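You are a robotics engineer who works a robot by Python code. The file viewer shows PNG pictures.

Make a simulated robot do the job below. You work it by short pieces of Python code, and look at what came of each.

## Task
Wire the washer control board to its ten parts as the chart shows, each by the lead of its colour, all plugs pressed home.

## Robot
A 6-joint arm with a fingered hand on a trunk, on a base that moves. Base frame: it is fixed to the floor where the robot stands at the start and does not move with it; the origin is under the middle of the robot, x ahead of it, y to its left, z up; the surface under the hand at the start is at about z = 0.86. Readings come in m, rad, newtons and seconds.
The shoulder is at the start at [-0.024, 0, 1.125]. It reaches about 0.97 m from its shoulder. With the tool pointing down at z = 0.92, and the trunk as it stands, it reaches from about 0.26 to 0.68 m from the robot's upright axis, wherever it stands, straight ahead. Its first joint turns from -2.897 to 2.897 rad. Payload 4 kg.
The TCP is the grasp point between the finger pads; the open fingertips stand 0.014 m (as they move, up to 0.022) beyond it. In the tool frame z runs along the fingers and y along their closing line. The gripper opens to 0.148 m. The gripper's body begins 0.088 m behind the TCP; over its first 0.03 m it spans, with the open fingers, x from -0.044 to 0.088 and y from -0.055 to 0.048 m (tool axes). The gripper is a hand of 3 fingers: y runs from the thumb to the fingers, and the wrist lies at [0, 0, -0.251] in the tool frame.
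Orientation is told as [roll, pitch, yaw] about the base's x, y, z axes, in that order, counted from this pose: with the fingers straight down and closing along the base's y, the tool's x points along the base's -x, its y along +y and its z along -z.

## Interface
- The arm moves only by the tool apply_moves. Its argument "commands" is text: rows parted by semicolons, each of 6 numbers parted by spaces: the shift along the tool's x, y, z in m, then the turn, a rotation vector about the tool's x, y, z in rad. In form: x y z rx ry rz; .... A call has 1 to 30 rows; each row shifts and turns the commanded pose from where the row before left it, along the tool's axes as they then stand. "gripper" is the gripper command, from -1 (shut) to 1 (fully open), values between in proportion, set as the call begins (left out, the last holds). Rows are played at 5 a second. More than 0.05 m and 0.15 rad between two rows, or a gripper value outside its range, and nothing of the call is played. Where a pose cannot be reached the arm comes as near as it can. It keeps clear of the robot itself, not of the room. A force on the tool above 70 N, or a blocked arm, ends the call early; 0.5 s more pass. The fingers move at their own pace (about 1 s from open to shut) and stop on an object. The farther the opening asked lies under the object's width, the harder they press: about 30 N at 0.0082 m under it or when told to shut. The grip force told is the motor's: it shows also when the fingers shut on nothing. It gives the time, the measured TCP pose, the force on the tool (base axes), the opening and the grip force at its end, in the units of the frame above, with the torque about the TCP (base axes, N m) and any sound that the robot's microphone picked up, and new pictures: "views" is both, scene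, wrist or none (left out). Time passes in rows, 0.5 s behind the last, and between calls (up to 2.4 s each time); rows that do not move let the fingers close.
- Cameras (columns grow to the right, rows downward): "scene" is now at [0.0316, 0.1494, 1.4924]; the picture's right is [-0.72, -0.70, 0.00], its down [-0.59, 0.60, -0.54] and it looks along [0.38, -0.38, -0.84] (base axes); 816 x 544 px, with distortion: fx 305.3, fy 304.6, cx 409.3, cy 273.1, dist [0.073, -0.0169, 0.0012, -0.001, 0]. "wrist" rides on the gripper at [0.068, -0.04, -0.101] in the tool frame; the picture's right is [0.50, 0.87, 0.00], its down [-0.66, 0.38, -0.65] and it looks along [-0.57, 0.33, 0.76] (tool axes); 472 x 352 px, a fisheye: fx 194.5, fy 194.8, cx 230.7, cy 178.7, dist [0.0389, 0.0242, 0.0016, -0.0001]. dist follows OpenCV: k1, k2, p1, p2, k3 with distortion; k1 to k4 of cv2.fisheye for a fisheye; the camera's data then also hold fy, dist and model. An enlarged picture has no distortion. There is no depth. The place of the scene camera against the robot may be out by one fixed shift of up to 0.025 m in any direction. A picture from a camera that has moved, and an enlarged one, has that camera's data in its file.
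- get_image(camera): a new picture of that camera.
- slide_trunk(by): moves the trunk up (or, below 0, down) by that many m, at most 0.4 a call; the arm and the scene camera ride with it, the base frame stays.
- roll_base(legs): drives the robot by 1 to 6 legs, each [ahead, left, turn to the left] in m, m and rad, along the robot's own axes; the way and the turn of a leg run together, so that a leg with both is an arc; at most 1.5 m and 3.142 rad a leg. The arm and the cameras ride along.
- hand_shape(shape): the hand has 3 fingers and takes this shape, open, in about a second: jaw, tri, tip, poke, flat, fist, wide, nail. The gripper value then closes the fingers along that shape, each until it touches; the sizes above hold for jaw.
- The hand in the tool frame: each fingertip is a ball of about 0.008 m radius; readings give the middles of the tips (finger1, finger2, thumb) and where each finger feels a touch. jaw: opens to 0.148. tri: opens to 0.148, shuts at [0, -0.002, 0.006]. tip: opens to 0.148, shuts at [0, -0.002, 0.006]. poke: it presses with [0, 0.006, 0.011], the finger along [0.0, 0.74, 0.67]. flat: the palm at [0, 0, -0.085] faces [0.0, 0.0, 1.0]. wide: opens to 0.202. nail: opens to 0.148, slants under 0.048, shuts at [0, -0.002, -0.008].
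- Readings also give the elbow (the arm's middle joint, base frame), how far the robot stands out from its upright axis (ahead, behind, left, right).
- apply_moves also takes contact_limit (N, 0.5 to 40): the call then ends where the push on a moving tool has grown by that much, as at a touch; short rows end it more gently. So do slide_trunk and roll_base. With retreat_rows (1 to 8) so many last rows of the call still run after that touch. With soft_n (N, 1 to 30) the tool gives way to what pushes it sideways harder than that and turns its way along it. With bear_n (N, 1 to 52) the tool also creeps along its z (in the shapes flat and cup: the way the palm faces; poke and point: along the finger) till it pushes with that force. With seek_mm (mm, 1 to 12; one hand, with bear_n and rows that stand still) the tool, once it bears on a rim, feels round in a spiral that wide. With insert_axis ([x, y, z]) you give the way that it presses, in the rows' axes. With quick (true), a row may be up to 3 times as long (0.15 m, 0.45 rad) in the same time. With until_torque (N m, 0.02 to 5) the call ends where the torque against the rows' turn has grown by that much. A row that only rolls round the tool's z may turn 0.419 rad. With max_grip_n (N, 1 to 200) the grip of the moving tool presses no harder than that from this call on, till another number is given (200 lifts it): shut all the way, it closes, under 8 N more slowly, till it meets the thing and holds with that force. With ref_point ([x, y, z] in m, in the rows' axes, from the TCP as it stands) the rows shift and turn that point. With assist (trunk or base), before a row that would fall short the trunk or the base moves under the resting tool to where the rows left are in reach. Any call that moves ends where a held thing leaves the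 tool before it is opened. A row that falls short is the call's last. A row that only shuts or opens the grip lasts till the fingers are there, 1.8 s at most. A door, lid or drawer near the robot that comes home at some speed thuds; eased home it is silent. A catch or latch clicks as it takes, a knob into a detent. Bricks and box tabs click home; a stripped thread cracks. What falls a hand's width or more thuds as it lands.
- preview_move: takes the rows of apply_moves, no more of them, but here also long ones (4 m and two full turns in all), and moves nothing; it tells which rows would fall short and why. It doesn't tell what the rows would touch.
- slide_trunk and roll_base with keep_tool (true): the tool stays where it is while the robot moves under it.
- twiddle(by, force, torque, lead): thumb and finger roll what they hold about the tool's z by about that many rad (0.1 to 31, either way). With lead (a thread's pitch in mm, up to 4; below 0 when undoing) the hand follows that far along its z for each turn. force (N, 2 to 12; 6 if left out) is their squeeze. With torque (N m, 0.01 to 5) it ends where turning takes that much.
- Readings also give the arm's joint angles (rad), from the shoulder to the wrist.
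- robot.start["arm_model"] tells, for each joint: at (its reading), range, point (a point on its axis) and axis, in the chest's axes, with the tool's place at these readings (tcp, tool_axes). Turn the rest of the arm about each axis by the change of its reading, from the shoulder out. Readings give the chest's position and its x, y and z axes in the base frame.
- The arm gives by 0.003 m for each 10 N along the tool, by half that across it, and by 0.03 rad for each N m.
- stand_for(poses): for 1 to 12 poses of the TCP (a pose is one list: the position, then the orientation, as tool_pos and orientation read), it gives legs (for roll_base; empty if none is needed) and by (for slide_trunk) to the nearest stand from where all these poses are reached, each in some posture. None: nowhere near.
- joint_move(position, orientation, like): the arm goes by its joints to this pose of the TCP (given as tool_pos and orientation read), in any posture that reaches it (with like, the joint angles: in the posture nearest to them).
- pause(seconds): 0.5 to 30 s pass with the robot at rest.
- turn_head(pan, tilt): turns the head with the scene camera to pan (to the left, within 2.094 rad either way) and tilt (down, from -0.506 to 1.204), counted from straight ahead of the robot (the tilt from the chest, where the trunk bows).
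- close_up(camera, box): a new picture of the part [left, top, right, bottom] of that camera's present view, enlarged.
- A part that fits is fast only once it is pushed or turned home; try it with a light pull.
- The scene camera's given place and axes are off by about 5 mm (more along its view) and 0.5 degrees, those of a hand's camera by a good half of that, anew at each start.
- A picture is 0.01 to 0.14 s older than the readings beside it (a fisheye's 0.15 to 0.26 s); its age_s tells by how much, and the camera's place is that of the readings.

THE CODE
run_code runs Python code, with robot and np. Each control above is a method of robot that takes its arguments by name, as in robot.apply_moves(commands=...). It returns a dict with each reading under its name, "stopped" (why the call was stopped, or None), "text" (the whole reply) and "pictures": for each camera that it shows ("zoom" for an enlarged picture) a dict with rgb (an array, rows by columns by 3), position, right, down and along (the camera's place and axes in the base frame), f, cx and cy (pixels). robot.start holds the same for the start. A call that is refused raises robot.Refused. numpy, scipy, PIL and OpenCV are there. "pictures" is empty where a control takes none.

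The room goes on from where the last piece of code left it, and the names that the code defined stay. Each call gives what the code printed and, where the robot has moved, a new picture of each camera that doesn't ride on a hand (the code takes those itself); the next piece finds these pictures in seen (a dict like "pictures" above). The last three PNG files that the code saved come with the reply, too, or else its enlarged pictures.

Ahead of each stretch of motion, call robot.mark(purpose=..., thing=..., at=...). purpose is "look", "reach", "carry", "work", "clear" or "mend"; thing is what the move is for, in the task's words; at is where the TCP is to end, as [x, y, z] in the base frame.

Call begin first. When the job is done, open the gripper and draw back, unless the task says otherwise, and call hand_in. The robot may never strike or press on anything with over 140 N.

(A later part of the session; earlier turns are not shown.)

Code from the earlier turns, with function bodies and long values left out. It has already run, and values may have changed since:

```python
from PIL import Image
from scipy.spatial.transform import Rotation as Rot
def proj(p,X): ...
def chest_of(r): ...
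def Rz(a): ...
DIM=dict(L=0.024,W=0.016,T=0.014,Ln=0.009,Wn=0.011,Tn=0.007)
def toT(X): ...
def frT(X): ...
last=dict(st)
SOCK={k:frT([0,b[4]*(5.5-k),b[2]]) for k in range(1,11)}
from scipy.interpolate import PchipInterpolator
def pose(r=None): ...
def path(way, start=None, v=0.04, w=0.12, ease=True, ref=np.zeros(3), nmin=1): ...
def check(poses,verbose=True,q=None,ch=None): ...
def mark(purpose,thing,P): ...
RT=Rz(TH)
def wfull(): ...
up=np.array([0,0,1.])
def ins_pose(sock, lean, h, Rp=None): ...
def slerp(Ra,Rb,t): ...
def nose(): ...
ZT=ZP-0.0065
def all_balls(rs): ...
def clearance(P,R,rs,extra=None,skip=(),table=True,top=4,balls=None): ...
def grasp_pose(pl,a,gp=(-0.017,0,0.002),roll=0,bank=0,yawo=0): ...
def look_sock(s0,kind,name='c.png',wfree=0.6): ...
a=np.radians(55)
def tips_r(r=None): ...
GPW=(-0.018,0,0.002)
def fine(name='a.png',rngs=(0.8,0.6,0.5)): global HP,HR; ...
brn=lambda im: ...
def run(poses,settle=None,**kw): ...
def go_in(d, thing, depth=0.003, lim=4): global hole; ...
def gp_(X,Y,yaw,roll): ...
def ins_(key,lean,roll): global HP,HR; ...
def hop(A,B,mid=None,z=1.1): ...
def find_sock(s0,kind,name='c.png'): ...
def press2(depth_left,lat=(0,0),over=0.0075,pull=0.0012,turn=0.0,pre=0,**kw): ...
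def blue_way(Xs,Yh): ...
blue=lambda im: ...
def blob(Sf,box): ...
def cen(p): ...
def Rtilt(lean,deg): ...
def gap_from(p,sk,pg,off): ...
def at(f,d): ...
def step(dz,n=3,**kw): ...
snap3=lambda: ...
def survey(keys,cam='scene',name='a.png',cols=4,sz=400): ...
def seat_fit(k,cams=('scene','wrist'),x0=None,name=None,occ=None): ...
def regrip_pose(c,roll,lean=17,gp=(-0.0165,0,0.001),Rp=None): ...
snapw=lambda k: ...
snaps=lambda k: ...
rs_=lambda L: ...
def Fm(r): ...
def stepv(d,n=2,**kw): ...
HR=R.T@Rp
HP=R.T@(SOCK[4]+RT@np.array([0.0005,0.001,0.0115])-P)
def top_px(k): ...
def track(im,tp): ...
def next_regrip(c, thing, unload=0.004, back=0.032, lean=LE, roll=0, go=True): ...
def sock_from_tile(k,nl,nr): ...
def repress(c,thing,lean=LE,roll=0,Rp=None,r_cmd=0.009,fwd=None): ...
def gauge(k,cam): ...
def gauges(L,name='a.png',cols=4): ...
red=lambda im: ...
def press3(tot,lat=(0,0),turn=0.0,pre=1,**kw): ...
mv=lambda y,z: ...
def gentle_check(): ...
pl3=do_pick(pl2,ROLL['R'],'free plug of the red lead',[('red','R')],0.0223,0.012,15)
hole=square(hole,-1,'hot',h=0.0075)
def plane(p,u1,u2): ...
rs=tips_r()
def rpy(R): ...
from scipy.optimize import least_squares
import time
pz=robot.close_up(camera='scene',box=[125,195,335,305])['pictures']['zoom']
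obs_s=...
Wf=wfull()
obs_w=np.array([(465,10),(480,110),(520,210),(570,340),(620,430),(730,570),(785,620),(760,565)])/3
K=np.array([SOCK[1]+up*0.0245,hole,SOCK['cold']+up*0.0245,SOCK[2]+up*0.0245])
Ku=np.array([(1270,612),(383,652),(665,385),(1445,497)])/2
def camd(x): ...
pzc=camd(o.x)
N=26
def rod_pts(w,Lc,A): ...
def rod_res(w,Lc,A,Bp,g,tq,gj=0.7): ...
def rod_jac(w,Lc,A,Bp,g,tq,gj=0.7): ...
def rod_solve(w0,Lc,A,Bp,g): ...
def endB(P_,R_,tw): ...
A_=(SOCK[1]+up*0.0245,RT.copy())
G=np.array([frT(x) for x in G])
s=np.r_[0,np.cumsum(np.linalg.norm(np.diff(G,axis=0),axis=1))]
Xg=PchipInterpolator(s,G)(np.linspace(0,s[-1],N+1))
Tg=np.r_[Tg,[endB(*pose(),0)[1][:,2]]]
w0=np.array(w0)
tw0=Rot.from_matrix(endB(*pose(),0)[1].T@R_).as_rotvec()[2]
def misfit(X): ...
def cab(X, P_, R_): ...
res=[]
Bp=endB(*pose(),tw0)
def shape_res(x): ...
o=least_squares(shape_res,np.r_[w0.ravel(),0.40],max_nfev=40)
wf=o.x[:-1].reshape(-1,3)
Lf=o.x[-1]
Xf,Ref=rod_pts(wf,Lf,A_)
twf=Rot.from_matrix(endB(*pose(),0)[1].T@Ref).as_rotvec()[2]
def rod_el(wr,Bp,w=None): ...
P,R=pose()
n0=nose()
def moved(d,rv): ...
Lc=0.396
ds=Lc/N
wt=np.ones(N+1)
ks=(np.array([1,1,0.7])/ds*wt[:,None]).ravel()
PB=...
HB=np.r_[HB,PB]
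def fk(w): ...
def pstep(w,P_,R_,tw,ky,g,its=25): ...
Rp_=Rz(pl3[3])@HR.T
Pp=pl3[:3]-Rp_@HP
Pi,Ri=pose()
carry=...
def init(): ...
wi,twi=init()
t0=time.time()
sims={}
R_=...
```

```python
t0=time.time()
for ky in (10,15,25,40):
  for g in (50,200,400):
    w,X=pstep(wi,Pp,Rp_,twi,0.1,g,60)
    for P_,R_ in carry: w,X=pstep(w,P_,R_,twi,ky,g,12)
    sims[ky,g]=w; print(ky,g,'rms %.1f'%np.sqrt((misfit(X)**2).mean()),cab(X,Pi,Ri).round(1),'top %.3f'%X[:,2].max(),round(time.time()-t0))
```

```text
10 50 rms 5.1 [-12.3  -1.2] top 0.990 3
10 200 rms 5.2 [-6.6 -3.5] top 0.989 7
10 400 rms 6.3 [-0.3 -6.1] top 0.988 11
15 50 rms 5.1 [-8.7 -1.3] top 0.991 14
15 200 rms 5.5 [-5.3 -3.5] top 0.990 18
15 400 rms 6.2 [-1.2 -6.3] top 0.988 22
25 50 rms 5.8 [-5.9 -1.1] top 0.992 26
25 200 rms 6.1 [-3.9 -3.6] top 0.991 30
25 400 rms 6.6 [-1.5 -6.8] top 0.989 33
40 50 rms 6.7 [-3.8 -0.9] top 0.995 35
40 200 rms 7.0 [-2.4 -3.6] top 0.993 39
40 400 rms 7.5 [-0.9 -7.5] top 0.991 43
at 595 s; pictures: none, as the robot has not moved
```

```python
P,R=pose(); n0=nose(); ref=HP+HR[:,0]*DIM['Ln']
def man(ws,v=0.006,w=0.03): return path([moved(d,rv) for d,rv in ws]+[moved((0,0,0.02),(0,0,0)),(P,R)],start=(P,R),v=v,w=w,ease=False,ref=ref)
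Z=(0,0,0)
M={'yawCW0.9':[((0,0,0.01),(0,0,-0.9))],
   'yawCW1.6':[((0,0,0.01),(0,0,-1.6))],
   'pullY':[((0,0.06,0.01),(0,0,-0.3))],
   'up18':[((-0.02,0,0.08),Z),((-0.03,-0.1,0.2),Z),((0,-0.03,0.12),Z)],
   'up12':[((-0.01,-0.02,0.06),Z),((0,-0.15,0.13),Z),((0,-0.03,0.08),Z)],
   'up10straight':[((0,0,0.12),Z)],
   'tiltleft':[((0,0,0.05),(-0.7,0,0))],
   'ccw':[((-0.06,-0.03,0.06),(0,0,0.5))],
   'push':[((-0.06,-0.06,0.06),Z)]}
def trial(pp,params=((10,70),(15,50)),verbose=False):
    out=[]
    for ky,g in params:
        w=sims[ky,50].copy(); tr=[]
        for P_,R_ in pp:
            w,X=pstep(w,P_,R_,twi,ky,g,10); tr.append(cab(X,P_,R_))
        out.append(tr[-1].round(1).tolist())
        if verbose: print(np.array(tr)[::3].round(0).T)
    return out
t0=time.time()
for k,ws in M.items(): print(k,trial(man(ws)),round(time.time()-t0))
```

```text
yawCW0.9 [[-36.3, 63.0], [-38.9, 8.6]] 3
yawCW1.6 [[-19.5, 94.9], [-33.9, 75.6]] 10
pullY [[-44.1, 49.8], [-14.8, -4.6]] 11
up18 [[12.5, -6.5], [10.7, -6.3]] 15
up12 [[35.9, 62.1], [37.7, 4.8]] 19
up10straight [[-6.1, -7.2], [-1.4, -7.4]] 21
tiltleft [[1.5, -5.4], [2.8, -4.8]] 24
ccw [[5.8, -0.4], [4.6, -0.3]] 26
push [[-7.2, 0.7], [-5.5, -0.2]] 28
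at 595 s; pictures: none, as the robot has not moved
```

```python
for an in (0.5,0.7,0.9,1.1):
    pp=path([moved((0,0,0.008),(0,0,-an)),moved((0,0,0.003),(0,0,0))],start=(P,R),v=0.006,w=0.03,ease=False,ref=ref); print(an,trial(pp,((10,70),(15,50),(25,50)),verbose=an==0.9))
pp=path([moved((0,0,0.005),(0,0,-0.1)),moved((0,0,0.008),(0,0,-1.0))],start=(P,R),v=0.006,w=0.11,ref=ref); check(pp); rs=tips_r(); print([clearance(P_,R_,rs,top=2) for P_,R_ in pp[::3]])
```

```text
0.5 [[-26.9, 2.8], [-13.8, -0.2], [-6.6, -0.9]]
0.7 [[-44.4, 12.0], [-24.2, 2.7], [-11.7, 0.1]]
[[-13. -14. -16. -19. -22. -25. -29. -33. -38. -44. -49. -52. -39. -39. -38. -38. -38. -37. -37. -37. -36.]
 [ -1.  -1.  -2.  -2.  -1.  -1.  -1.  -0.   1.   3.   5.   8.  53.  55.  57.  58.  60.  61.  62.  63.  64.]]
[[ -9. -10. -12. -14. -16. -18. -21. -24. -28. -31. -34. -36. -37. -39. -39. -40. -40. -41. -40. -40. -39.]
 [ -1.  -2.  -2.  -2.  -2.  -2.  -2.  -2.  -2.  -1.  -1.   0.   2.   3.   4.   5.   6.   7.   8.   9.   9.]]
[[ -6.  -7.  -9. -10. -12. -14. -16. -19. -21. -23. -26. -26. -26. -26. -26. -26. -25. -24. -23. -22. -20.]
 [ -1.  -1.  -1.  -2.  -2.  -2.  -2.  -2.  -2.  -2.  -2.  -2.  -1.  -1.  -0.   1.   1.   1.   2.   2.   2.]]
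0.9 [[-36.5, 63.8], [-38.5, 9.1], [-20.0, 2.2]]
1.1 [[-30.2, 77.8], [-42.9, 54.7], [-30.7, 6.1]]
Traceback (most recent call last):
  File "code359", line 3, in <module>
    pp=path([moved((0,0,0.005),(0,0,-0.1)),moved((0,0,0.008),(0,0,-1.0))],start=(P,R),v=0.006,w=0.11,ref=ref); check(pp); rs=tips_r(); print([clearance(P_,R_,rs,top=2) for P_,R_ in pp[::3]])
                                                                                                               ~~~~~^^^^
  File "code16", line 32, in check
    for P,R in poses: q,e=ik(P,R,q,ch); Q.append(q);E.append(e)
                          ~~^^^^^^^^^^
  File "code16", line 10, in ik
    s=least_squares(f,np.clip(np.array(q0)[idx],RNG[idx,0]+1e-3,RNG[idx,1]-1e-3),bounds=(RNG[idx,0],RNG[idx,1]),max_nfev=40); q=np.zeros(7);q[idx]=s.x
  File "code16", line 9, in f
    q=np.zeros(7);q[idx]=v; p,Rr,_=fk(q,chest); return np.r_[p-P,0.3*Rot.from_matrix(Rr@R.T).as_rotvec()]
                                   ~~^^^^^^^^^
TypeError: fk() takes 1 positional argument but 2 were given
at 595 s; pictures: none, as the robot has not moved
```

```python
import linecache,types,dis
new=set('fk N K G M Z s o ds wt ks A_ HB PB ref plane init moved man cab trial sims res carry misfit camd Lc X w Bp Tg Xg Pp Rp_ Pi Ri n0 rpy B rs sc pz d d1 d2 hs hw dv c0 c1 c2 n1 n2 off u0 im t0 w0 tw0 Ku m g t v ax an tl R_ P_ wf Lf Xf Ref wi k ws'.split())
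def gl(co):
    s_={i.argval for i in dis.get_instructions(co) if i.opname in('LOAD_GLOBAL','STORE_GLOBAL')}
    for c_ in co.co_consts:
        if isinstance(c_,types.CodeType): s_|=gl(c_)
    return s_
for nm,f in list(globals().items()):
    if isinstance(f,types.FunctionType) and f.__code__.co_filename.startswith('code') and int(f.__code__.co_filename[4:])<342:
        x_=gl(f.__code__)&new
        if x_: print(nm,f.__code__.co_filename,x_)
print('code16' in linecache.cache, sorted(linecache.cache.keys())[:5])
print(robot.start['arm_model'])
print(dis.Bytecode(chest_of).dis()[:1500]); print(last.keys())
```

```text
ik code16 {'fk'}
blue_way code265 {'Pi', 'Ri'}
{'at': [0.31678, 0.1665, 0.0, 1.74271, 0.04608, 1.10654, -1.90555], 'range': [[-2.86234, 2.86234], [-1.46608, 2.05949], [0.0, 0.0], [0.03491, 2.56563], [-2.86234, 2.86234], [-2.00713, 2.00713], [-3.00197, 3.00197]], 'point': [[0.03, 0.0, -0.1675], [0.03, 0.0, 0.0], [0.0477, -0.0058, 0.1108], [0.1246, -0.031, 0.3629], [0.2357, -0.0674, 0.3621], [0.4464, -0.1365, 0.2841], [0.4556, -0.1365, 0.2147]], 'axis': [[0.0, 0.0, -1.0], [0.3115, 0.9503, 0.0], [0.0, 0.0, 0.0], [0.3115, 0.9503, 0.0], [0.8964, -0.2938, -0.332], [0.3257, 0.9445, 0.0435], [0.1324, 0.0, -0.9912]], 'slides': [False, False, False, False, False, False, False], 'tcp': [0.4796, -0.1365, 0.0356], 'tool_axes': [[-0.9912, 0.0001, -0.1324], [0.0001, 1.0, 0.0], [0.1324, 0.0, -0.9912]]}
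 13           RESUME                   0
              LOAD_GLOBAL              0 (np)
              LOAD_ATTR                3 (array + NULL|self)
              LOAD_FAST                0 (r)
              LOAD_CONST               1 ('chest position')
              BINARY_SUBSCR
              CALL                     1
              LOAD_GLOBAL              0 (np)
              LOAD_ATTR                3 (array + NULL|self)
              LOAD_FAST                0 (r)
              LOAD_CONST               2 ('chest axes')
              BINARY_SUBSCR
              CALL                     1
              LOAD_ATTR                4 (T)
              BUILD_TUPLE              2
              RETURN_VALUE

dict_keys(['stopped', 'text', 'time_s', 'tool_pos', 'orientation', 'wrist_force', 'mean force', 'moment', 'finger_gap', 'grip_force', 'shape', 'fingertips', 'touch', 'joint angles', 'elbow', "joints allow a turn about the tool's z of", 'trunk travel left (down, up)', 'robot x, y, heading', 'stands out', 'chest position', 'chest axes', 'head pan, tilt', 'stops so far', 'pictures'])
at 595 s; pictures: none, as the robot has not moved
```

```python
import ast
rodfk=fk
def src_of(name,upto=342):
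    out=None
    for i in range(upto):
        L_=linecache.getlines('code%d'%i)
        if not L_: continue
        txt=''.join(L_)
        if 'def %s('%name in txt:
            for nd in ast.parse(txt).body:
                if isinstance(nd,ast.FunctionDef) and nd.name==name: out=ast.get_source_segment(txt,nd)
    return out
sfk=src_of('fk'); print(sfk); exec(sfk)
exec(src_of('pstep',400).replace('fk(','rodfk('))
p_,R_,_=fk(np.array(last['joint angles']),chest_of(last)); print(p_-pose()[0])
pp=path([moved((0,0,0.005),(0,0,-0.1)),moved((0,0,0.008),(0,0,-0.9))],start=(P,R),v=0.006,w=0.11,ref=ref); check(pp); rs=tips_r(); print([clearance(P_,R_,rs,top=2) for P_,R_ in pp[::3]])
```

```text
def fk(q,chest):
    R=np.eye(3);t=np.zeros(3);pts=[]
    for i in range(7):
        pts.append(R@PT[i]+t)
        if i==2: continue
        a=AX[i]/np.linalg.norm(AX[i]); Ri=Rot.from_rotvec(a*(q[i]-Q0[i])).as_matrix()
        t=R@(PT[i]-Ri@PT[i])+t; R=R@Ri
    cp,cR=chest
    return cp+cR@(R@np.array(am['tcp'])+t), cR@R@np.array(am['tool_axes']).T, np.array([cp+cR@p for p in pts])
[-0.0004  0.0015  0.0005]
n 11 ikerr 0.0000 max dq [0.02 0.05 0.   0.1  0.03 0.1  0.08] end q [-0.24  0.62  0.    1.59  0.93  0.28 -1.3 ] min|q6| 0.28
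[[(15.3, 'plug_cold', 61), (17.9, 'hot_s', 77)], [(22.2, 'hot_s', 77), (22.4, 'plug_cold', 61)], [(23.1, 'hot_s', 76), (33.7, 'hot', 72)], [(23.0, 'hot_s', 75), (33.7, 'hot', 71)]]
at 595 s; pictures: none, as the robot has not moved
```

```python
PH0,RH0=pose(); hole=nose()-RT@np.array([-0.00085,-0.00125,0.0026])
pp=path([moved((0,0,0.005),(0,0,-0.1)),moved((0,0,0.008),(0,0,-0.85))],start=(P,R),v=0.006,w=0.11,ref=ref); Q,e=check(pp)
mark('mend','cable of the red lead',pp[-1][0]); r=run(pp)
p=robot.close_up(camera='scene',box=[125,195,335,305])['pictures']['zoom']; Image.fromarray(p['rgb']).resize((1224,813),Image.BICUBIC).save('c.png')
Wf=wfull(); Image.fromarray(Wf['rgb']).resize((944,704),Image.BICUBIC).save('b.png')
```

```text
n 10 ikerr 0.0000 max dq [0.02 0.05 0.   0.1  0.04 0.11 0.07] end q [-0.23  0.63  0.    1.57  0.95  0.32 -1.37] min|q6| 0.32
t 597.4 stop None T [0.1433 0.4425 0.9647] F [-0.9, -0.2, -0.4] M [-0.02, 0.02, -0.01] gap 0.0154 gf 14.7
    {'mean force': [0.08, 0.36, -0.43], 'fingertips': [[0.0135, 0.0015, 0.0051], [-0.0137, 0.0013, 0.0048], [-0.0004, -0.0069, 0.0008]], 'touch': [[0.0083, 0.0024, 0.0044], [-0.0097, 0.0024, 0.0047], [0.0003, -0.0011, 0.0045]], 'joint angles': [-0.227, 0.627, 0.0, 1.576, 0.958, 0.323, -1.384], "joints allow a turn about the tool's z of": [4.363, -1.571], 'stops so far': 1}
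at 597 s; pictures: scene, c.png, b.png
```

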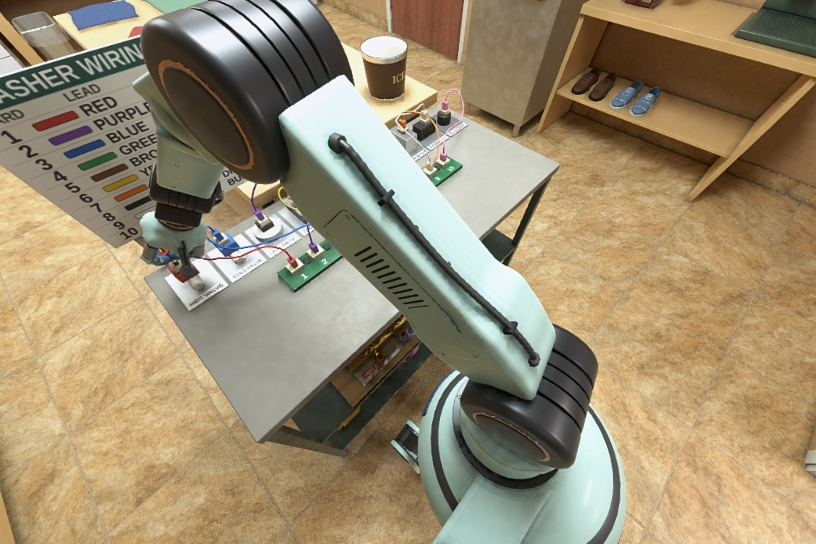

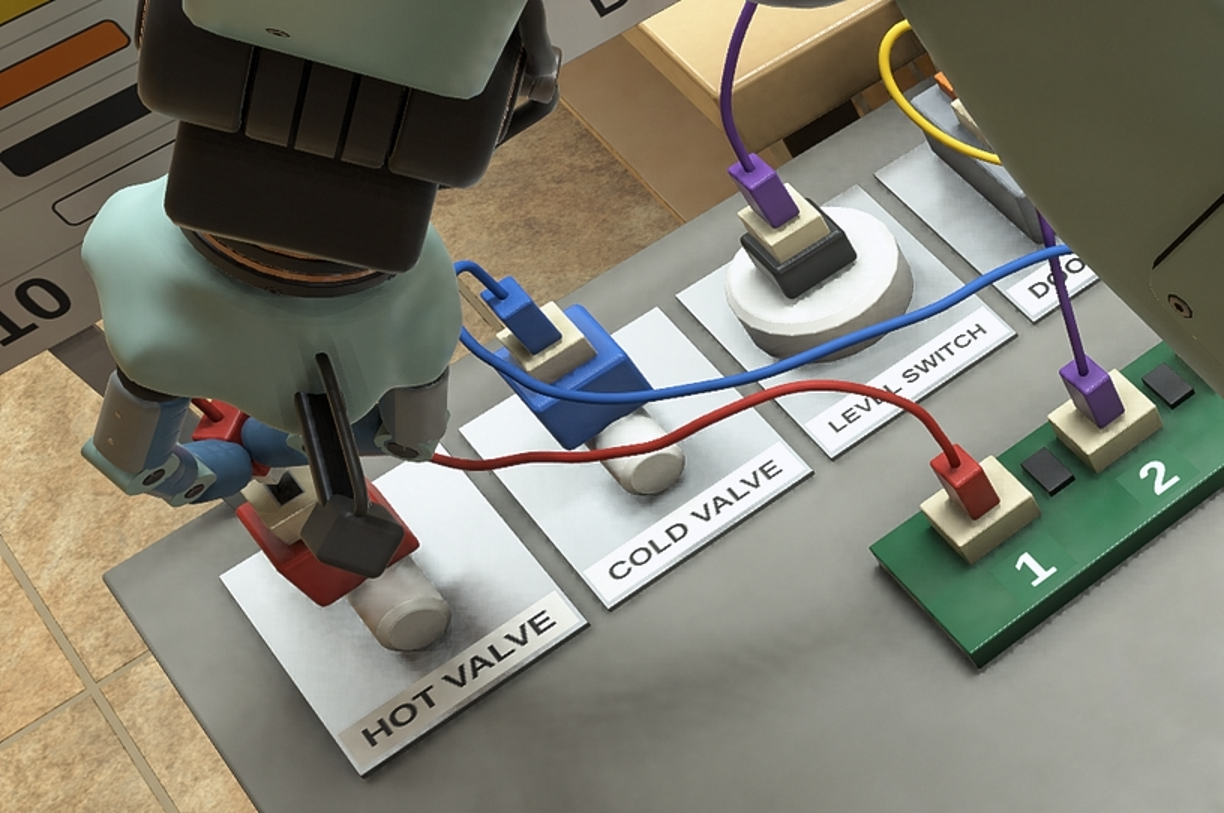

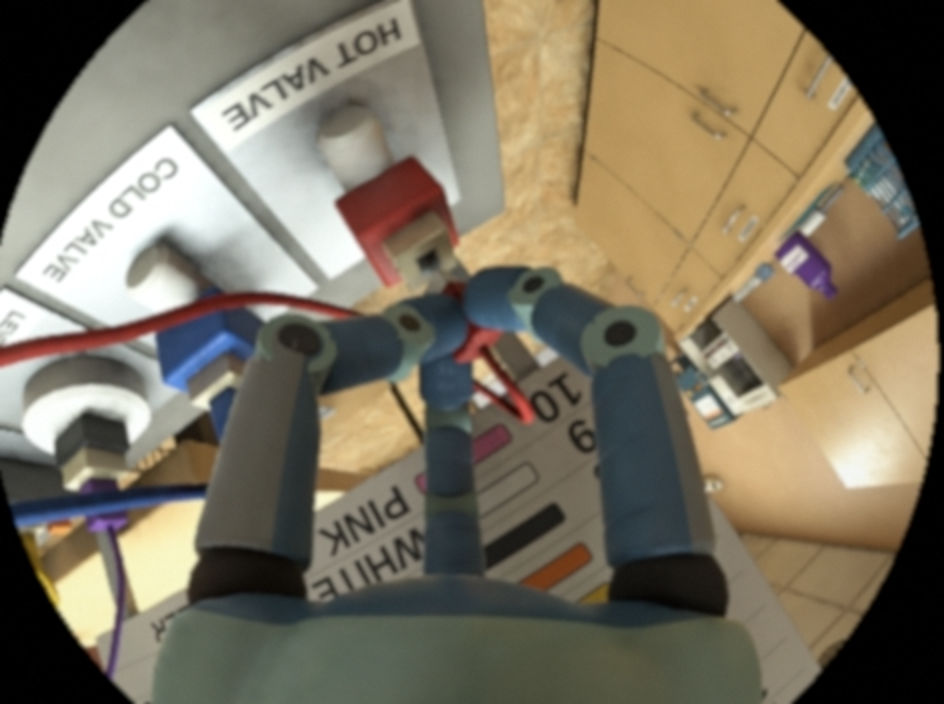

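```python
pzc=dict(p,position=np.array(p['position'])+np.array([-0.0166,0.0087,0.0075]))
obs_s=np.array([(952,455),(920,412),(870,390),(810,384),(750,402),(690,425),(650,446),(560,457),(480,467),(437,461)])/1.5
obs_w=np.array([(10,356),(120,335),(190,312),(240,298),(300,302),(358,318),(480,388),(528,418),(520,395),(492,356)])/2
def misfit(X):
    Xs=PchipInterpolator(np.arange(N+1),X)(np.linspace(0,N,300)); us=proj(pzc,Xs); uw=proj(Wf,Xs[50:])
    return np.r_[[np.linalg.norm(us-u,axis=1).min()/2.3 for u in obs_s],[np.linalg.norm(uw-u,axis=1).min()/1.8 for u in obs_w]]
P1,R1=pose(); out_=path([(P1,R1)],start=(PH0,RH0),v=0.006,w=0.03,ease=False,ref=ref); back_=path([(PH0,RH0)],start=(P1,R1),v=0.006,w=0.03,ease=False,ref=ref)
for ky,g in ((10,70),(15,50),(25,50),(40,50)):
    w=sims[ky,50].copy()
    for P_,R_ in out_: w,X=pstep(w,P_,R_,twi,ky,g,10)
    c1=cab(X,P1,R1); m=misfit(X)
    for P_,R_ in back_: w,X=pstep(w,P_,R_,twi,ky,g,10)
    print(ky,c1.round(1),'rms %.1f'%np.sqrt((m**2).mean()),m[-4:].round(1),'back',cab(X,PH0,RH0).round(1))
Bp=endB(P1,R1,tw0)
def shape_res(x):
    w=x.reshape(-1,3); X,Re=rod_pts(w,Lc,A_)
    return np.r_[misfit(X)*1.0,(X[-1]-Bp[0])*2000,Rot.from_matrix(Bp[1].T@Re).as_rotvec()[:2]*30,w[:,:2].ravel()*1.0,np.diff(w[:,:2],axis=0).ravel()*3,w[:,2]*30]
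o=least_squares(shape_res,wf.ravel(),max_nfev=40); wf2=o.x.reshape(-1,3); Xf2,_=rod_pts(wf2,Lc,A_); print(misfit(Xf2).round(1),cab(Xf2,P1,R1)); print(((Xf2[13:]-hole)@RT*1000).round(0).T)
```

```text
10 [-45.1   2.2] rms 11.1 [3.3 0.6 1.3 1.1] back [-38.7  60.7]
15 [-32.3  -1.9] rms 7.2 [3.1 0.5 1.2 1.1] back [-36.4   8.4]
25 [-24.2  -3.1] rms 5.4 [6.6 0.8 0.1 1.2] back [-18.5   2.2]
40 [-20.   -3.1] rms 4.8 [6.5 0.4 1.1 0.5] back [-9.8  0.7]
[0.4 0.5 0.4 0.3 0.5 0.4 0.6 0.6 0.4 0.5 0.2 0.5 0.1 0.2 0.5 0.1 3.6 0.9 3.4 0.1] [-16.7399  14.0564]
[[-54. -41. -28. -15.  -3.   8.  17.  23.  25.  20.   8.  -2.  -5.  -4.]
 [-55. -47. -40. -33. -24. -15.  -6.   3.  11.  13.   7.  -3.  -8.  -4.]
 [ 12.  10.  11.  15.  19.  24.  31.  42.  55.  69.  77.  71.  57.  42.]]
at 597 s; pictures: none, as the robot has not moved
```

```python
w60,X=pstep(wi,Pp,Rp_,twi,0.1,50,60)
for P_,R_ in carry: w60,X=pstep(w60,P_,R_,twi,70,50,12)
sims[70,50]=w60; st={}
for ky in (25,40,70):
    w=sims[ky,50].copy()
    for P_,R_ in out_: w,X=pstep(w,P_,R_,twi,ky,50,10)
    st[ky]=w; print(ky,cab(X,P1,R1).round(1),'rms %.1f'%np.sqrt((misfit(X)**2).mean()))
def tr2(ws):
    pp=path([moved(d,rv) for d,rv in ws]+[(PH0,RH0)],start=(P1,R1),v=0.006,w=0.03,ease=False,ref=ref); out=[]
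    for ky in st:
        w=st[ky].copy()
        for P_,R_ in pp: w,X=pstep(w,P_,R_,twi,ky,50,10)
        out.append(cab(X,PH0,RH0).round(1).tolist())
    Q,e=check(pp[::3],verbose=False); return out,round(e,4),abs(Q[:,5]).min().round(2),(abs(np.diff(Q,axis=0)).max()).round(2)
t0=time.time()
for k,ws in {'back':[],'more1.3':[((0,0,0.008),(0,0,-1.3))],'more1.6':[((0,0,0.008),(0,0,-1.6))],'near':[((-0.08,0.02,0.01),(0,0,-0.85))],'push':[((-0.05,-0.05,0.03),(0,0,-0.85)),((-0.04,-0.04,0.03),(0,0,0))],
             'pull':[((0,0.04,0.008),(0,0,-0.85)),((0,0.04,0.008),(0,0,0))],'tilt':[((0,0,0.02),(0.2,-0.25,-0.85))]}.items(): print(k,tr2(ws),round(time.time()-t0))
```

```text
25 [-24.2  -3.1] rms 5.4
40 [-20.   -3.1] rms 4.8
70 [-15.8  -3.9] rms 5.5
back ([[-18.5, 2.2], [-9.8, 0.7], [-4.2, -1.1]], np.float64(0.0), np.float64(0.32), np.float64(0.1)) 2
more1.3 ([[-41.8, 12.3], [-25.5, 4.9], [-11.9, 1.0]], np.float64(0.0), np.float64(0.1), np.float64(0.77)) 8
more1.6 ([[-39.4, 59.2], [-37.9, 10.2], [-19.1, 2.9]], np.float64(0.0), np.float64(0.1), np.float64(0.78)) 24
near ([[-45.2, 14.5], [-26.7, 6.5], [-10.3, 2.1]], np.float64(0.0), np.float64(0.21), np.float64(0.19)) 31
push ([[-10.2, 6.4], [-5.8, 2.6], [4.4, 0.7]], np.float64(0.0), np.float64(0.32), np.float64(0.1)) 36
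pull ([[-40.2, 58.8], [-47.2, 12.6], [-28.7, 3.5]], np.float64(0.0), np.float64(0.29), np.float64(0.13)) 42
tilt ([[-25.2, 5.2], [-14.1, 2.4], [-6.1, 0.4]], np.float64(0.0), np.float64(0.27), np.float64(0.52)) 45
at 597 s; pictures: none, as the robot has not moved
```

```python
ws=[((0,0.04,0.009),(0,0,-0.75)),((0,0.038,0.009),(0,0,-0.1))]; print(tr2(ws))
Pi,Ri=ins_pose(hole,-1,0.0075)
pp=path([moved(d,rv) for d,rv in ws]+[(Pi,Ri)],start=(P1,R1),v=0.014,w=0.11,ref=ref); Q,e=check(pp); print(min(clearance(P_,R_,rs,top=1)[0] for P_,R_ in pp))
if e<0.002:
    mark('mend','free plug of the red lead',Pi); r=run(pp)
    fine('a.png',rngs=(1.2,0.8,0.6,0.5)); h2=look_sock(hole,'part')
    p=robot.close_up(camera='scene',box=[125,195,335,305])['pictures']['zoom']; Image.fromarray(p['rgb']).resize((1224,813),Image.BICUBIC).save('b.png')
```

```text
([[-41.7, 56.3], [-40.8, 9.1], [-20.3, 2.0]], np.float64(0.0), np.float64(0.32), np.float64(0.09))
n 14 ikerr 0.0000 max dq [0.02 0.05 0.   0.1  0.03 0.11 0.1 ] end q [-0.11  0.93  0.    0.95  0.7   1.13 -1.79] min|q6| 0.32
(19.5, 'plug_cold', 61)
t 600.7 stop None T [0.1552 0.4453 0.9626] F [-0.1, 0.4, 0.0] M [-0.04, 0.01, 0.02] gap 0.0148 gf 15.3
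    {'mean force': [-0.33, 0.05, 0.37], 'fingertips': [[0.0135, 0.0015, 0.0051], [-0.0137, 0.0013, 0.0048], [-0.0004, -0.0069, 0.0008]], 'touch': [[0.0088, 0.0017, 0.0048], [-0.0088, 0.0022, 0.0042], [-0.0003, -0.001, 0.0041]], 'joint angles': [-0.11, 0.934, 0.0, 0.942, 0.709, 1.131, -1.794], "joints allow a turn about the tool's z of": [4.712, -1.222], 'stops so far': 1}
fine [-0.0003  0.0001 -0.0002  0.0265 -0.0197  0.0112] fit 0.030 score 28 lean 38.3
   tip [-0.0156 -0.0135  0.0043] touch [-0.016  -0.0088  0.0042]
   tip [-0.0164  0.0137  0.0039] touch [-0.0173  0.0088  0.0037]
   tip [-0.0141  0.0007  0.0132] touch [-0.0152  0.0004  0.0065]
socket shift [0.0007 0.0013 0.    ] yaw 0.001 fit 0.007 | free [0.0002 0.0006 0.0007] 0.009 [8 8 6 8] | nose-hole [0.0024 0.0015 0.007 ]
at 601 s; pictures: scene, a.png, c.png, b.png
```

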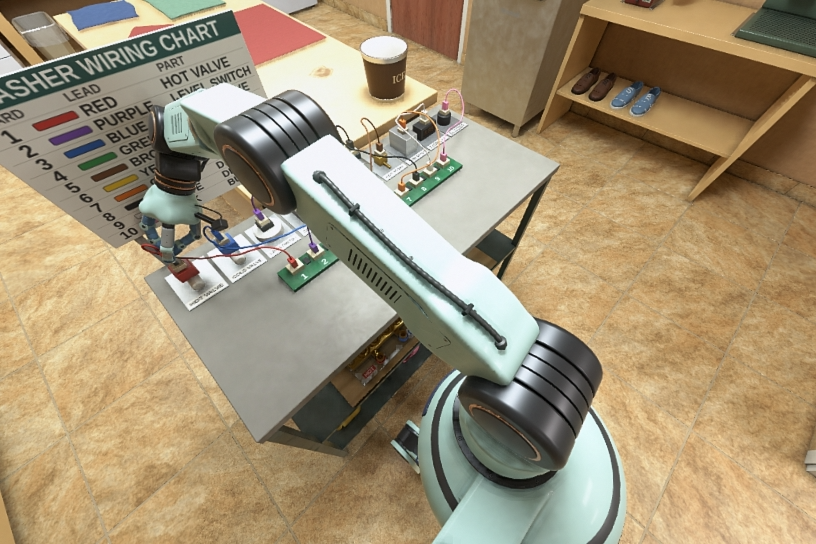

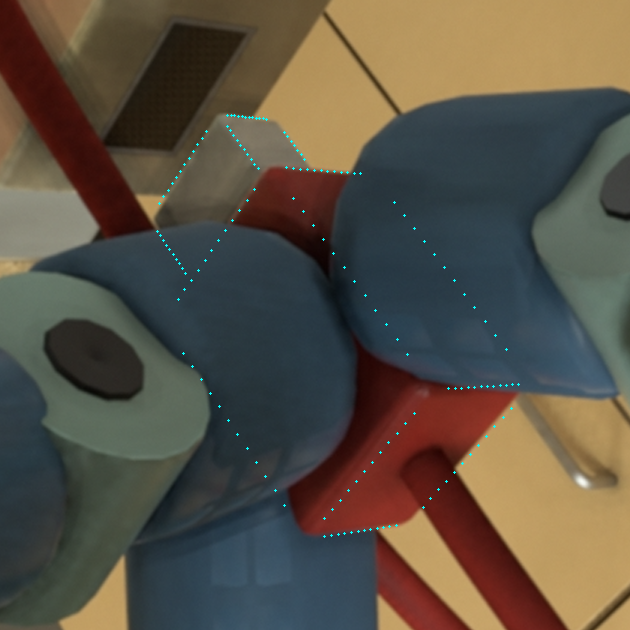

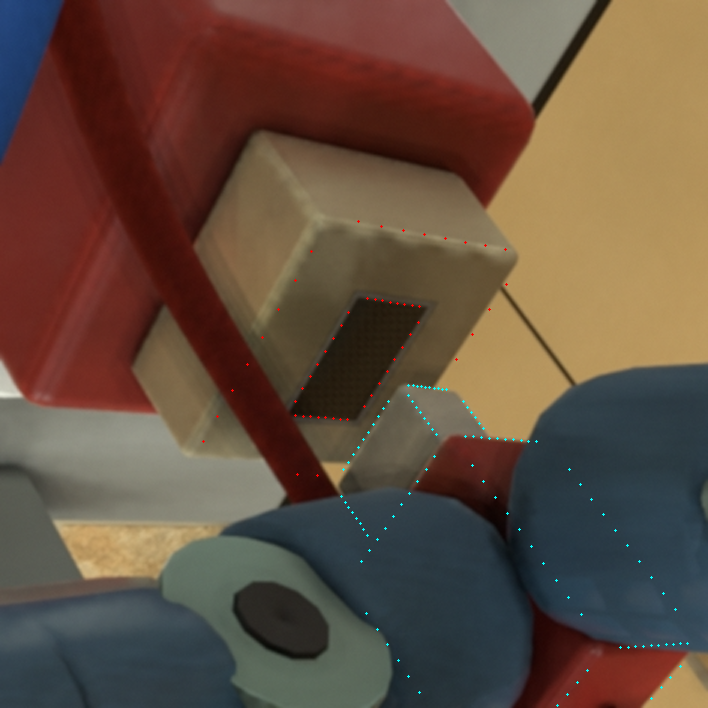

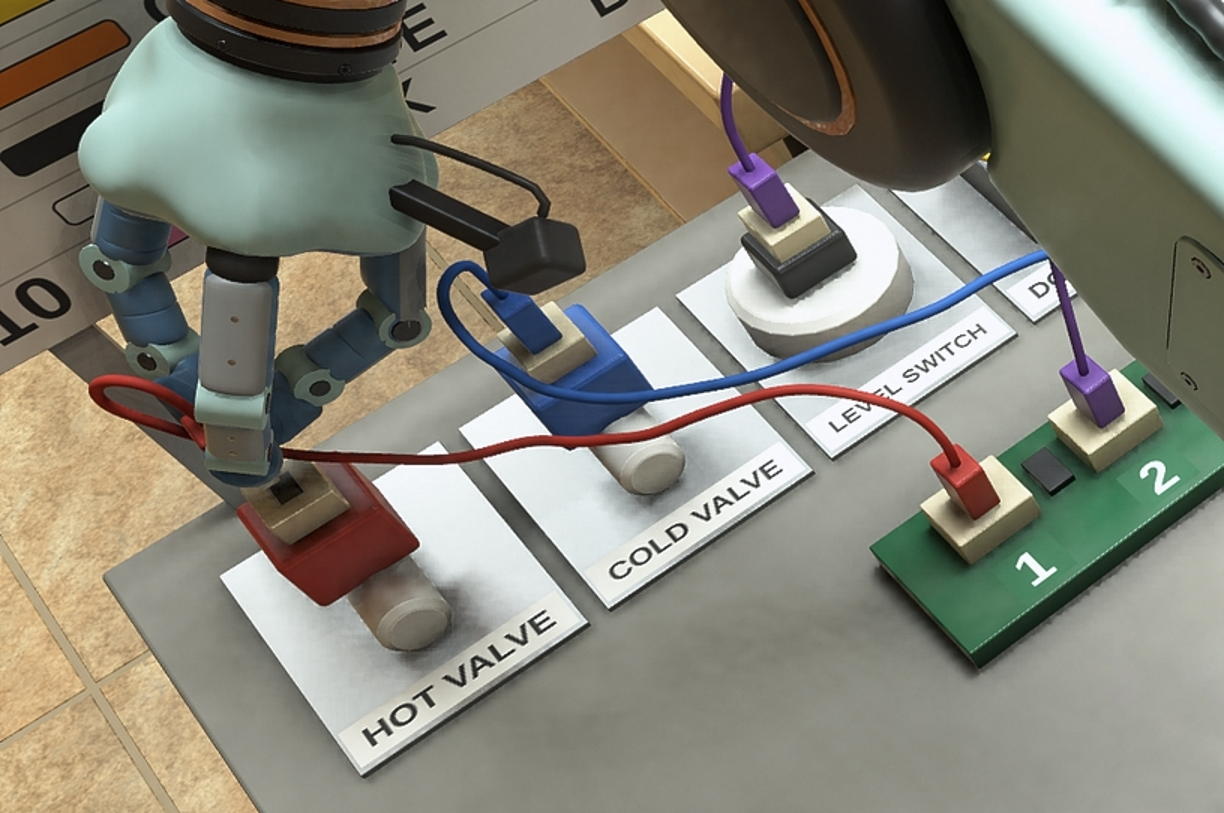

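```python
import os; print(os.cpu_count())
S1=dict(pzc=pzc,Wf=Wf,obs_s=obs_s,obs_w=obs_w,pose=(P1,R1))
Wf=wfull(); Image.fromarray(Wf['rgb']).resize((1416,1056),Image.BICUBIC).save('b.png')
P2,R2=pose()
p=robot.close_up(camera='scene',box=[190,140,400,280])['pictures']['zoom']; Image.fromarray(p['rgb']).resize((1224,816),Image.BICUBIC).save('c.png')
```

```text
2
at 601 s; pictures: b.png, c.png
```

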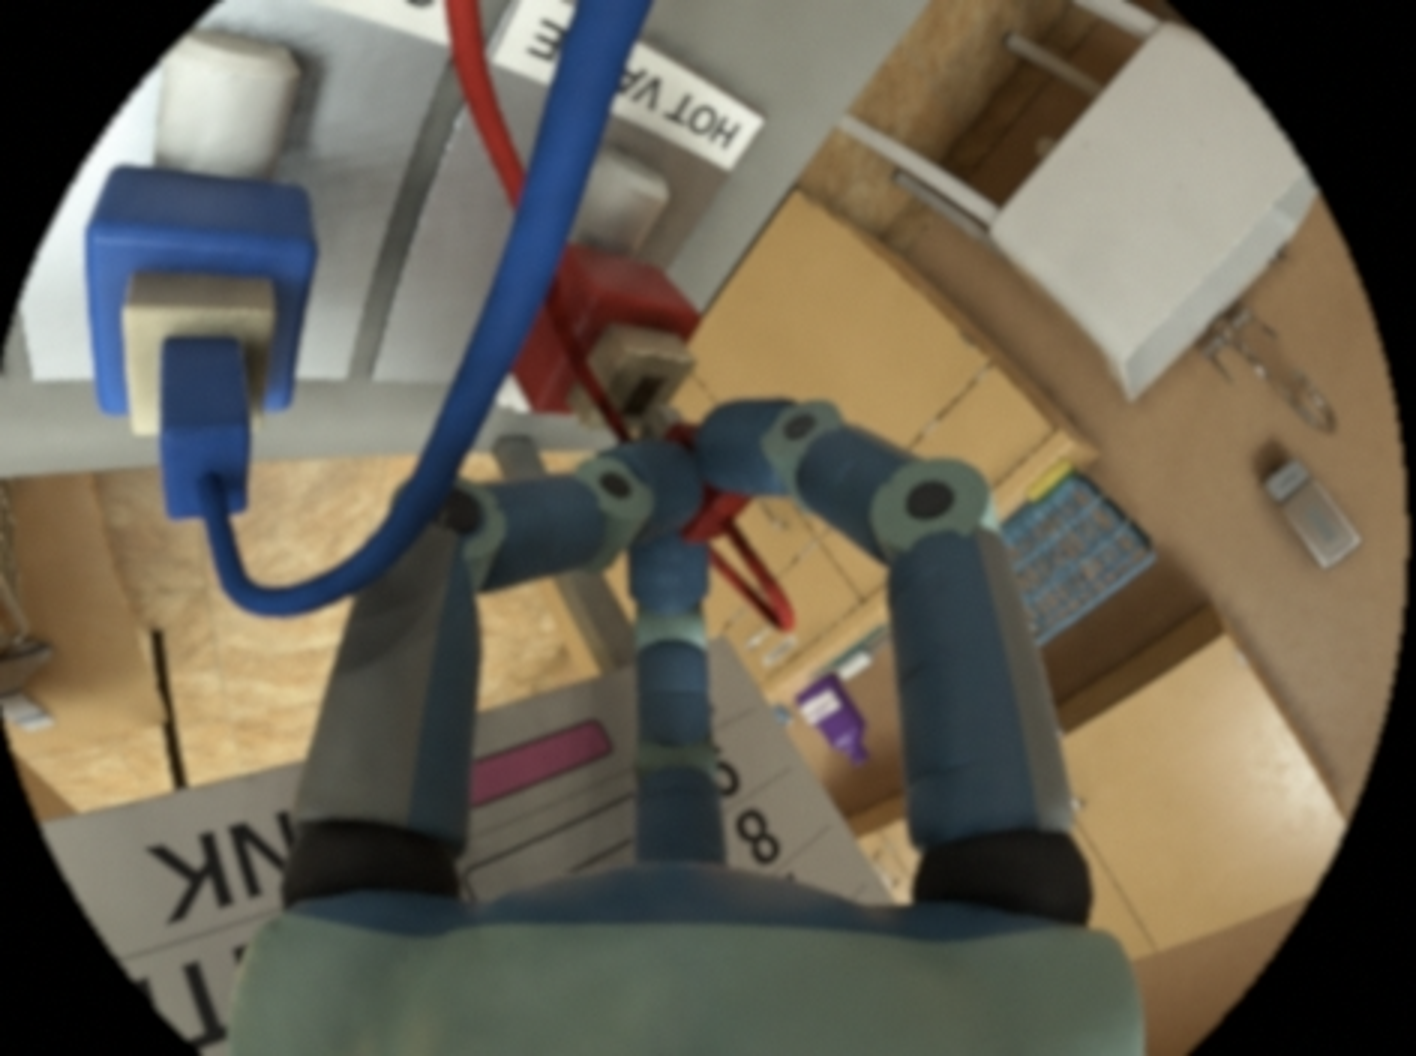

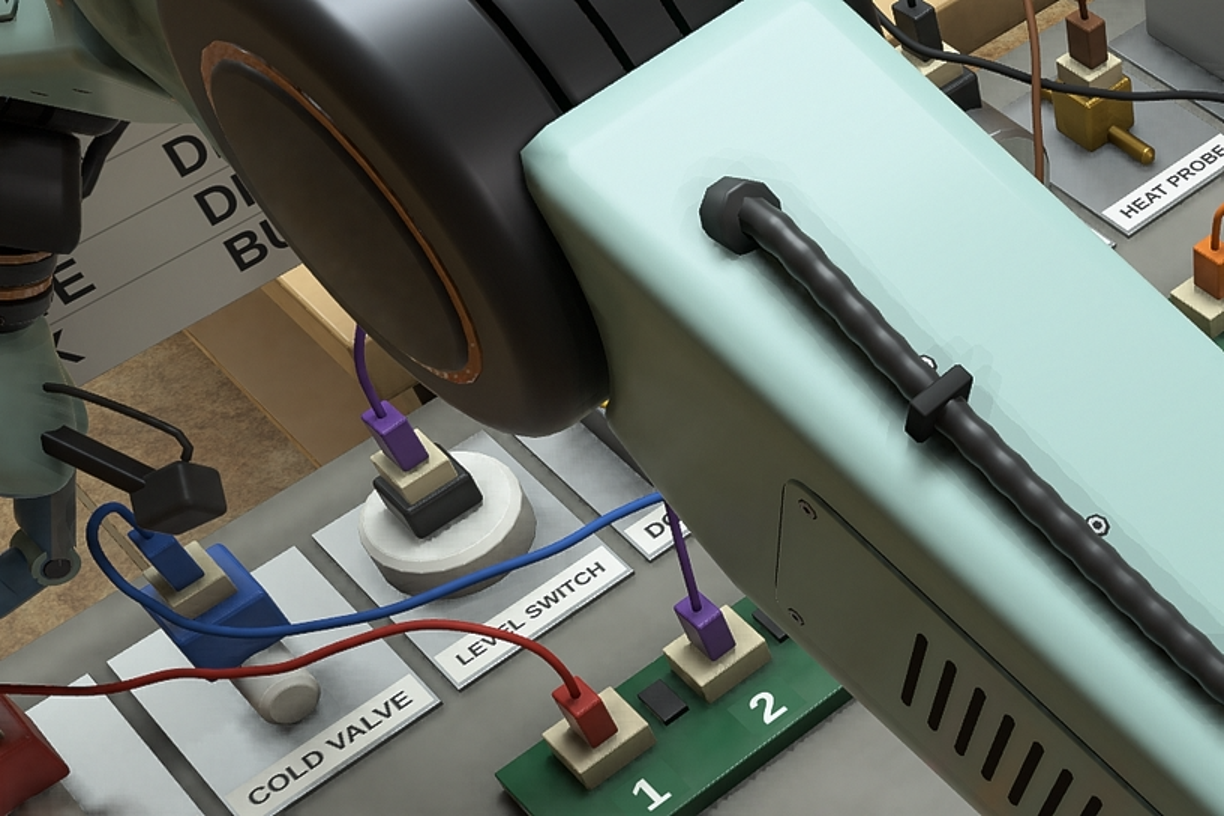

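```python
done_=path([moved(d,rv) for d,rv in ws]+[(P2,R2)],start=(P1,R1),v=0.006,w=0.03,ease=False,ref=ref)
ens={}; t0=time.time()
yel=path([(Pp+up*0.025,Rp_)]+[(frT(np.array(X)+[0,0.3,0]),slerp(Rp_,PH0 is None or RH0,t)) for X,t in [((-0.135,-0.31,0.99),0.12),((-0.15,-0.12,1.11),0.5),((-0.07,0.06,1.125),0.85),((0.075,0.125,1.045),1.0)]]+[(PH0+up*0.01,RH0),(PH0-up*0.019,RH0)],start=(Pp,Rp_),v=0.006,w=0.03,ease=False)
for ky,g in ((3,100),(8,300),(15,300),(40,100),(70,100),(120,100)):
    w0_,X=pstep(wi,Pp,Rp_,twi,0.1,g,60); w=w0_.copy(); o_=[]
    for seq in (carry,out_,done_):
        for P_,R_ in seq: w,X=pstep(w,P_,R_,twi,ky,g,10)
        o_.append(cab(X,P_,R_).round(1).tolist())
    ens[ky,g]=w; w=w0_.copy()
    for P_,R_ in yel: w,X=pstep(w,P_,R_,twi,ky,g,10)
    print(ky,g,o_,'yellow',cab(X,P_,R_).round(1),round(time.time()-t0))
```

```text
3 100 [[-24.4, 89.1], [-3.3, 106.5], [-23.0, 94.4]] yellow [-15.6  95.5] 15
8 300 [[-4.1, -5.3], [-38.4, -2.9], [-40.0, 72.3]] yellow [-31.1   3. ] 29
15 300 [[-3.7, -5.4], [-26.0, -6.9], [-40.7, 58.1]] yellow [-17.1   0.3] 41
40 100 [[-3.7, -2.7], [-20.4, -5.0], [-39.1, 8.1]] yellow [-14.2  -0.3] 56
70 100 [[-1.5, -3.0], [-17.0, -5.5], [-20.7, 1.4]] yellow [-12.  -4.] 69
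120 100 [[0.4, -4.3], [-14.8, -6.7], [-12.8, -0.3]] yellow [-10.6  -8.1] 79
at 601 s; pictures: none, as the robot has not moved
```

```python
HB=all_balls(tips_r())[::2]
def pstep(w,P_,R_,tw,ky,g,its=25,gj=0.7):
    Bp=endB(P_,R_,tw); C=P_+HB[:,:3]@R_.T; wp=w.ravel().copy(); x=wp.copy(); Rq=R_@HR; cq=P_+R_@HP; ks=(np.array([1,1,gj])/ds*wt[:,None]).ravel()
    fr=np.arange(5)/5
    for it in range(its):
        X,Re,Ax,J=rodfk(x.reshape(-1,3)); d=x-wp; fw=ky/np.sqrt(d**2+(0.002 if it>1 else 0.02)**2)
        H=np.diag(ks+fw+5); gr=ks*x+fw*d+g*ds*J[:,2].sum(0)
        Je=np.r_[J[-1]*3000,(Bp[1].T@Ax.transpose(1,0,2).reshape(3,-1))*100]; re=np.r_[(X[-1]-Bp[0])*3000,Rot.from_matrix(Bp[1].T@Re).as_rotvec()*100]
        ii=np.repeat(np.arange(6,N-1),5); ff=np.tile(fr,N-7)[:,None]; Xm=X[ii]*(1-ff)+X[ii+1]*ff; Jm=lambda i:J[ii[i]]*(1-ff[i,0])+J[ii[i]+1]*ff[i,0]
        D=Xm[:,None]-C[None]; dist=np.linalg.norm(D,axis=2); pen=dist-HB[:,3]-0.0016; rowsJ=[Je]; rr=[re]
        for i,j in zip(*np.where(pen<0)): rowsJ.append((D[i,j]/dist[i,j]@Jm(i)*1200)[None]); rr.append([pen[i,j]*1200])
        L_=(Xm-cq)@Rq
        for lo,hi in ((np.array([-0.023,-0.008,-0.0055]),np.array([-0.001,0.008,0.0055])),(np.array([-0.002,-0.0039,-0.0014]),np.array([0.0075,0.0039,0.0014]))):
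            q=L_-np.clip(L_,lo,hi); dd=np.linalg.norm(q,axis=1); rad=0.0026 if hi[0]<0 else 0.0036
            for i in np.where((dd<rad)&(dd>1e-5))[0]: rowsJ.append(((Rq@(q[i]/dd[i]))@Jm(i)*1500)[None]); rr.append([(dd[i]-rad)*1500])
        for i in np.where(X[:,2]<ZT+0.002)[0]: rowsJ.append(J[i,2][None]*600); rr.append([(X[i,2]-ZT-0.002)*600])
        Je=np.vstack(rowsJ); re=np.concatenate(rr); dx=-np.linalg.solve(H+Je.T@Je,gr+Je.T@re); m=abs(dx).max(); mv=np.linalg.norm(J[12:]@dx,axis=1).max(); x+=dx*min(0.8,0.08/m,0.004/max(mv,1e-9) if it>1 else 1)
        if m<3e-4: break
    return x.reshape(-1,3),rodfk(x.reshape(-1,3))[0]
Lc=0.385; ds=Lc/N
def hist(ky,g,dt,gj=0.7,yellow=True):
    w=wi.copy(); w[:,2]+=0
    for f in np.linspace(0,1,5): w,X=pstep(w,Pp,Rp_,twi+dt*f,0.1,g,30,gj)
    w0_=w.copy(); o_=[]
    for seq in (carry,out_,done_):
        for P_,R_ in seq: w,X=pstep(w,P_,R_,twi+dt,ky,g,8,gj)
        o_.append(cab(X,P_,R_).round(0).tolist())
    ens[ky,g,dt,gj]=w; w=w0_.copy()
    if yellow:
        for P_,R_ in yel: w,X=pstep(w,P_,R_,twi+dt,ky,g,8,gj)
    print(ky,g,dt,gj,o_,'yellow',cab(X,P_,R_).round(0),round(time.time()-t0))
ens={}; t0=time.time()
for ky in (4,12):
    for dt in (-2,-1,1,2): hist(ky,150,dt)
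```

```text
4 150 -2 0.7 [[3.0, 104.0], [6.0, 99.0], [2.0, 103.0]] yellow [  2. 105.] 11
4 150 -1 0.7 [[-5.0, -3.0], [-11.0, 94.0], [-34.0, 88.0]] yellow [-35.  70.] 19
4 150 1 0.7 [[-37.0, 78.0], [-4.0, 104.0], [-35.0, 88.0]] yellow [-22.  93.] 27
4 150 2 0.7 [[-28.0, 90.0], [-4.0, 104.0], [-35.0, 88.0]] yellow [-21.  93.] 33
12 150 -2 0.7 [[7.0, -2.0], [7.0, -1.0], [43.0, 5.0]] yellow [-8.  1.] 38
12 150 -1 0.7 [[-18.0, -3.0], [-53.0, 4.0], [-42.0, 62.0]] yellow [-48.  14.] 43
12 150 1 0.7 [[-40.0, 61.0], [-15.0, 90.0], [-34.0, 88.0]] yellow [-37.  65.] 48
12 150 2 0.7 [[-39.0, 62.0], [-17.0, 91.0], [-36.0, 87.0]] yellow [-37.  67.] 55
at 601 s; pictures: none, as the robot has not moved
```

```python
t0=time.time()
for gj in (1.0,1.5,2.5,6):
    for ky,g in ((1,150),(5,150),(5,600)): hist(ky,g,0,gj)
```

```text
1 150 0 1.0 [[2.0, 104.0], [6.0, 100.0], [2.0, 102.0]] yellow [-18.  94.] 9
5 150 0 1.0 [[38.0, 59.0], [6.0, 97.0], [4.0, 103.0]] yellow [-31.   5.] 19
5 600 0 1.0 [[31.0, 67.0], [10.0, 92.0], [9.0, 98.0]] yellow [ 3. -2.] 29
1 150 0 1.5 [[7.0, 99.0], [7.0, 95.0], [6.0, 100.0]] yellow [  6. 102.] 38
5 150 0 1.5 [[41.0, 53.0], [17.0, 83.0], [11.0, 96.0]] yellow [29.  6.] 47
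5 600 0 1.5 [[44.0, 45.0], [42.0, 48.0], [12.0, 84.0]] yellow [37.  6.] 56
1 150 0 2.5 [[15.0, 79.0], [18.0, 68.0], [12.0, 78.0]] yellow [14. 82.] 65
5 150 0 2.5 [[41.0, 9.0], [18.0, 2.0], [25.0, 63.0]] yellow [34.  8.] 75
5 600 0 2.5 [[40.0, 3.0], [15.0, -3.0], [27.0, 55.0]] yellow [34.  4.] 85
1 150 0 6 [[44.0, 7.0], [16.0, -1.0], [40.0, 46.0]] yellow [46. 11.] 96
5 150 0 6 [[31.0, 2.0], [6.0, -2.0], [38.0, -1.0]] yellow [30.  6.] 105
5 600 0 6 [[31.0, -2.0], [5.0, -6.0], [37.0, -5.0]] yellow [30.  2.] 116
at 601 s; pictures: none, as the robot has not moved
```

```python
P,R=pose(); n0=nose(); t0=time.time(); E2={}
for gj,ky,g in ((1.0,5,300),(1.3,3,150),(1.5,5,300),(2.5,3,150),(6,3,150),(1.0,12,100)):
    w=sims[15,50].copy(); 
    for k in range(6): w,X=pstep(w,P,R,twi,40,50,10,gj)
    c0=cab(X,P,R)
    for k in range(12): w,X=pstep(w,P,R,twi,ky,g,10,gj)
    E2[gj,ky,g]=w; print(gj,ky,g,c0.round(1),cab(X,P,R).round(1))
def tr3(ws):
    pp=path([moved(d,rv) for d,rv in ws]+[(P,R)],start=(P,R),v=0.006,w=0.03,ease=False,ref=ref); out=[]
    for (gj,ky,g),w in E2.items():
        for P_,R_ in pp: w,X=pstep(w,P_,R_,twi,ky,g,8,gj)
        out.append(cab(X,P,R).round(0).tolist())
    return out
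for k,ws in {'push':[((-0.03,-0.05,0.06),Z)],'right':[((-0.01,-0.02,0.05),Z),((-0.01,-0.10,0.10),Z),((0,-0.02,0.05),Z)],'up':[((0,0,0.1),Z)],'ccw':[((-0.06,-0.03,0.05),(0,0,0.35))]}.items(): print(k,tr3(ws),round(time.time()-t0))
```

```text
1.0 5 300 [-7.8  2.8] [-7.5  0.9]
1.3 3 150 [-7.6  2.7] [ 7.8 98.1]
1.5 5 300 [-7.5  2.7] [-7.4  0.7]
2.5 3 150 [-7.2  2.7] [39.9 51.6]
6 3 150 [-7.   2.4] [29.8  4.7]
1.0 12 100 [-7.8  2.8] [-7.3  2.2]
push [[27.0, 71.0], [5.0, 99.0], [42.0, 52.0], [21.0, 71.0], [37.0, 6.0], [-7.0, 3.0]] 10
right [[13.0, 92.0], [6.0, 99.0], [24.0, 74.0], [20.0, 71.0], [42.0, 6.0], [31.0, 5.0]] 20
up [[13.0, 94.0], [6.0, 101.0], [21.0, 76.0], [19.0, 74.0], [44.0, 2.0], [3.0, -5.0]] 26
ccw [[23.0, 76.0], [4.0, 100.0], [37.0, 57.0], [20.0, 71.0], [37.0, 6.0], [7.0, 3.0]] 31
at 601 s; pictures: none, as the robot has not moved
```

```python
hole=h2.copy(); Pi,Ri=ins_pose(hole,-1,0.010)
pp=path([moved(d,rv) for d,rv in [((-0.01,-0.02,0.05),Z),((-0.012,-0.10,0.105),Z),((-0.005,-0.02,0.06),Z)]]+[(Pi+up*0.012,Ri),(Pi,Ri)],v=0.022,w=0.11,ref=ref); Q,e=check(pp); rs=tips_r(); print(min(clearance(P_,R_,rs,top=1)[0] for P_,R_ in pp))
if e<0.002:
    mark('mend','cable of the red lead',Pi); r=run(pp)
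    fine('a.png',rngs=(1.2,0.8,0.6,0.5)); h2=look_sock(hole,'part')
    p=robot.close_up(camera='scene',box=[125,195,335,305])['pictures']['zoom']; Image.fromarray(p['rgb']).resize((1224,813),Image.BICUBIC).save('b.png')
```

```text
n 16 ikerr 0.0000 max dq [0.04 0.04 0.   0.02 0.01 0.05 0.02] end q [-0.1   0.95  0.    0.9   0.71  1.18 -1.8 ] min|q6| 1.13
(13.9, 'chart', 87)
t 604.4 stop None T [0.1516 0.4412 0.9659] F [0.3, 0.2, -0.5] M [0.0, -0.01, 0.01] gap 0.0147 gf 15.4
    {'mean force': [0.13, -0.21, -0.33], 'fingertips': [[0.0135, 0.0015, 0.0051], [-0.0145, 0.0023, 0.0041], [-0.0004, -0.0069, 0.0008]], 'touch': [[0.0091, 0.0025, 0.0052], [-0.0096, 0.0022, 0.0037], [0.0002, -0.001, 0.0041]], 'joint angles': [-0.103, 0.935, 0.0, 0.932, 0.71, 1.161, -1.799], "joints allow a turn about the tool's z of": [4.712, -1.222], 'stops so far': 1}
fine [ 0.0003  0.0002 -0.0005 -0.0116  0.0062  0.0033] fit 0.030 score 32 lean 37.9
   tip [-0.0159 -0.0136  0.0045] touch [-0.0166 -0.0093  0.0036]
   tip [-0.0179  0.0143  0.004 ] touch [-0.018   0.0094  0.0044]
   tip [-0.0145  0.0005  0.0135] touch [-0.0155 -0.0003  0.0069]
socket shift [ 0.0003 -0.0013  0.    ] yaw -0.001 fit 0.007 | free [ 0.0002 -0.0015  0.0002] 0.005 [3 7 8 0] | nose-hole [-0.0019 -0.0005  0.01  ]
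at 604 s; pictures: scene, a.png, c.png, b.png
```

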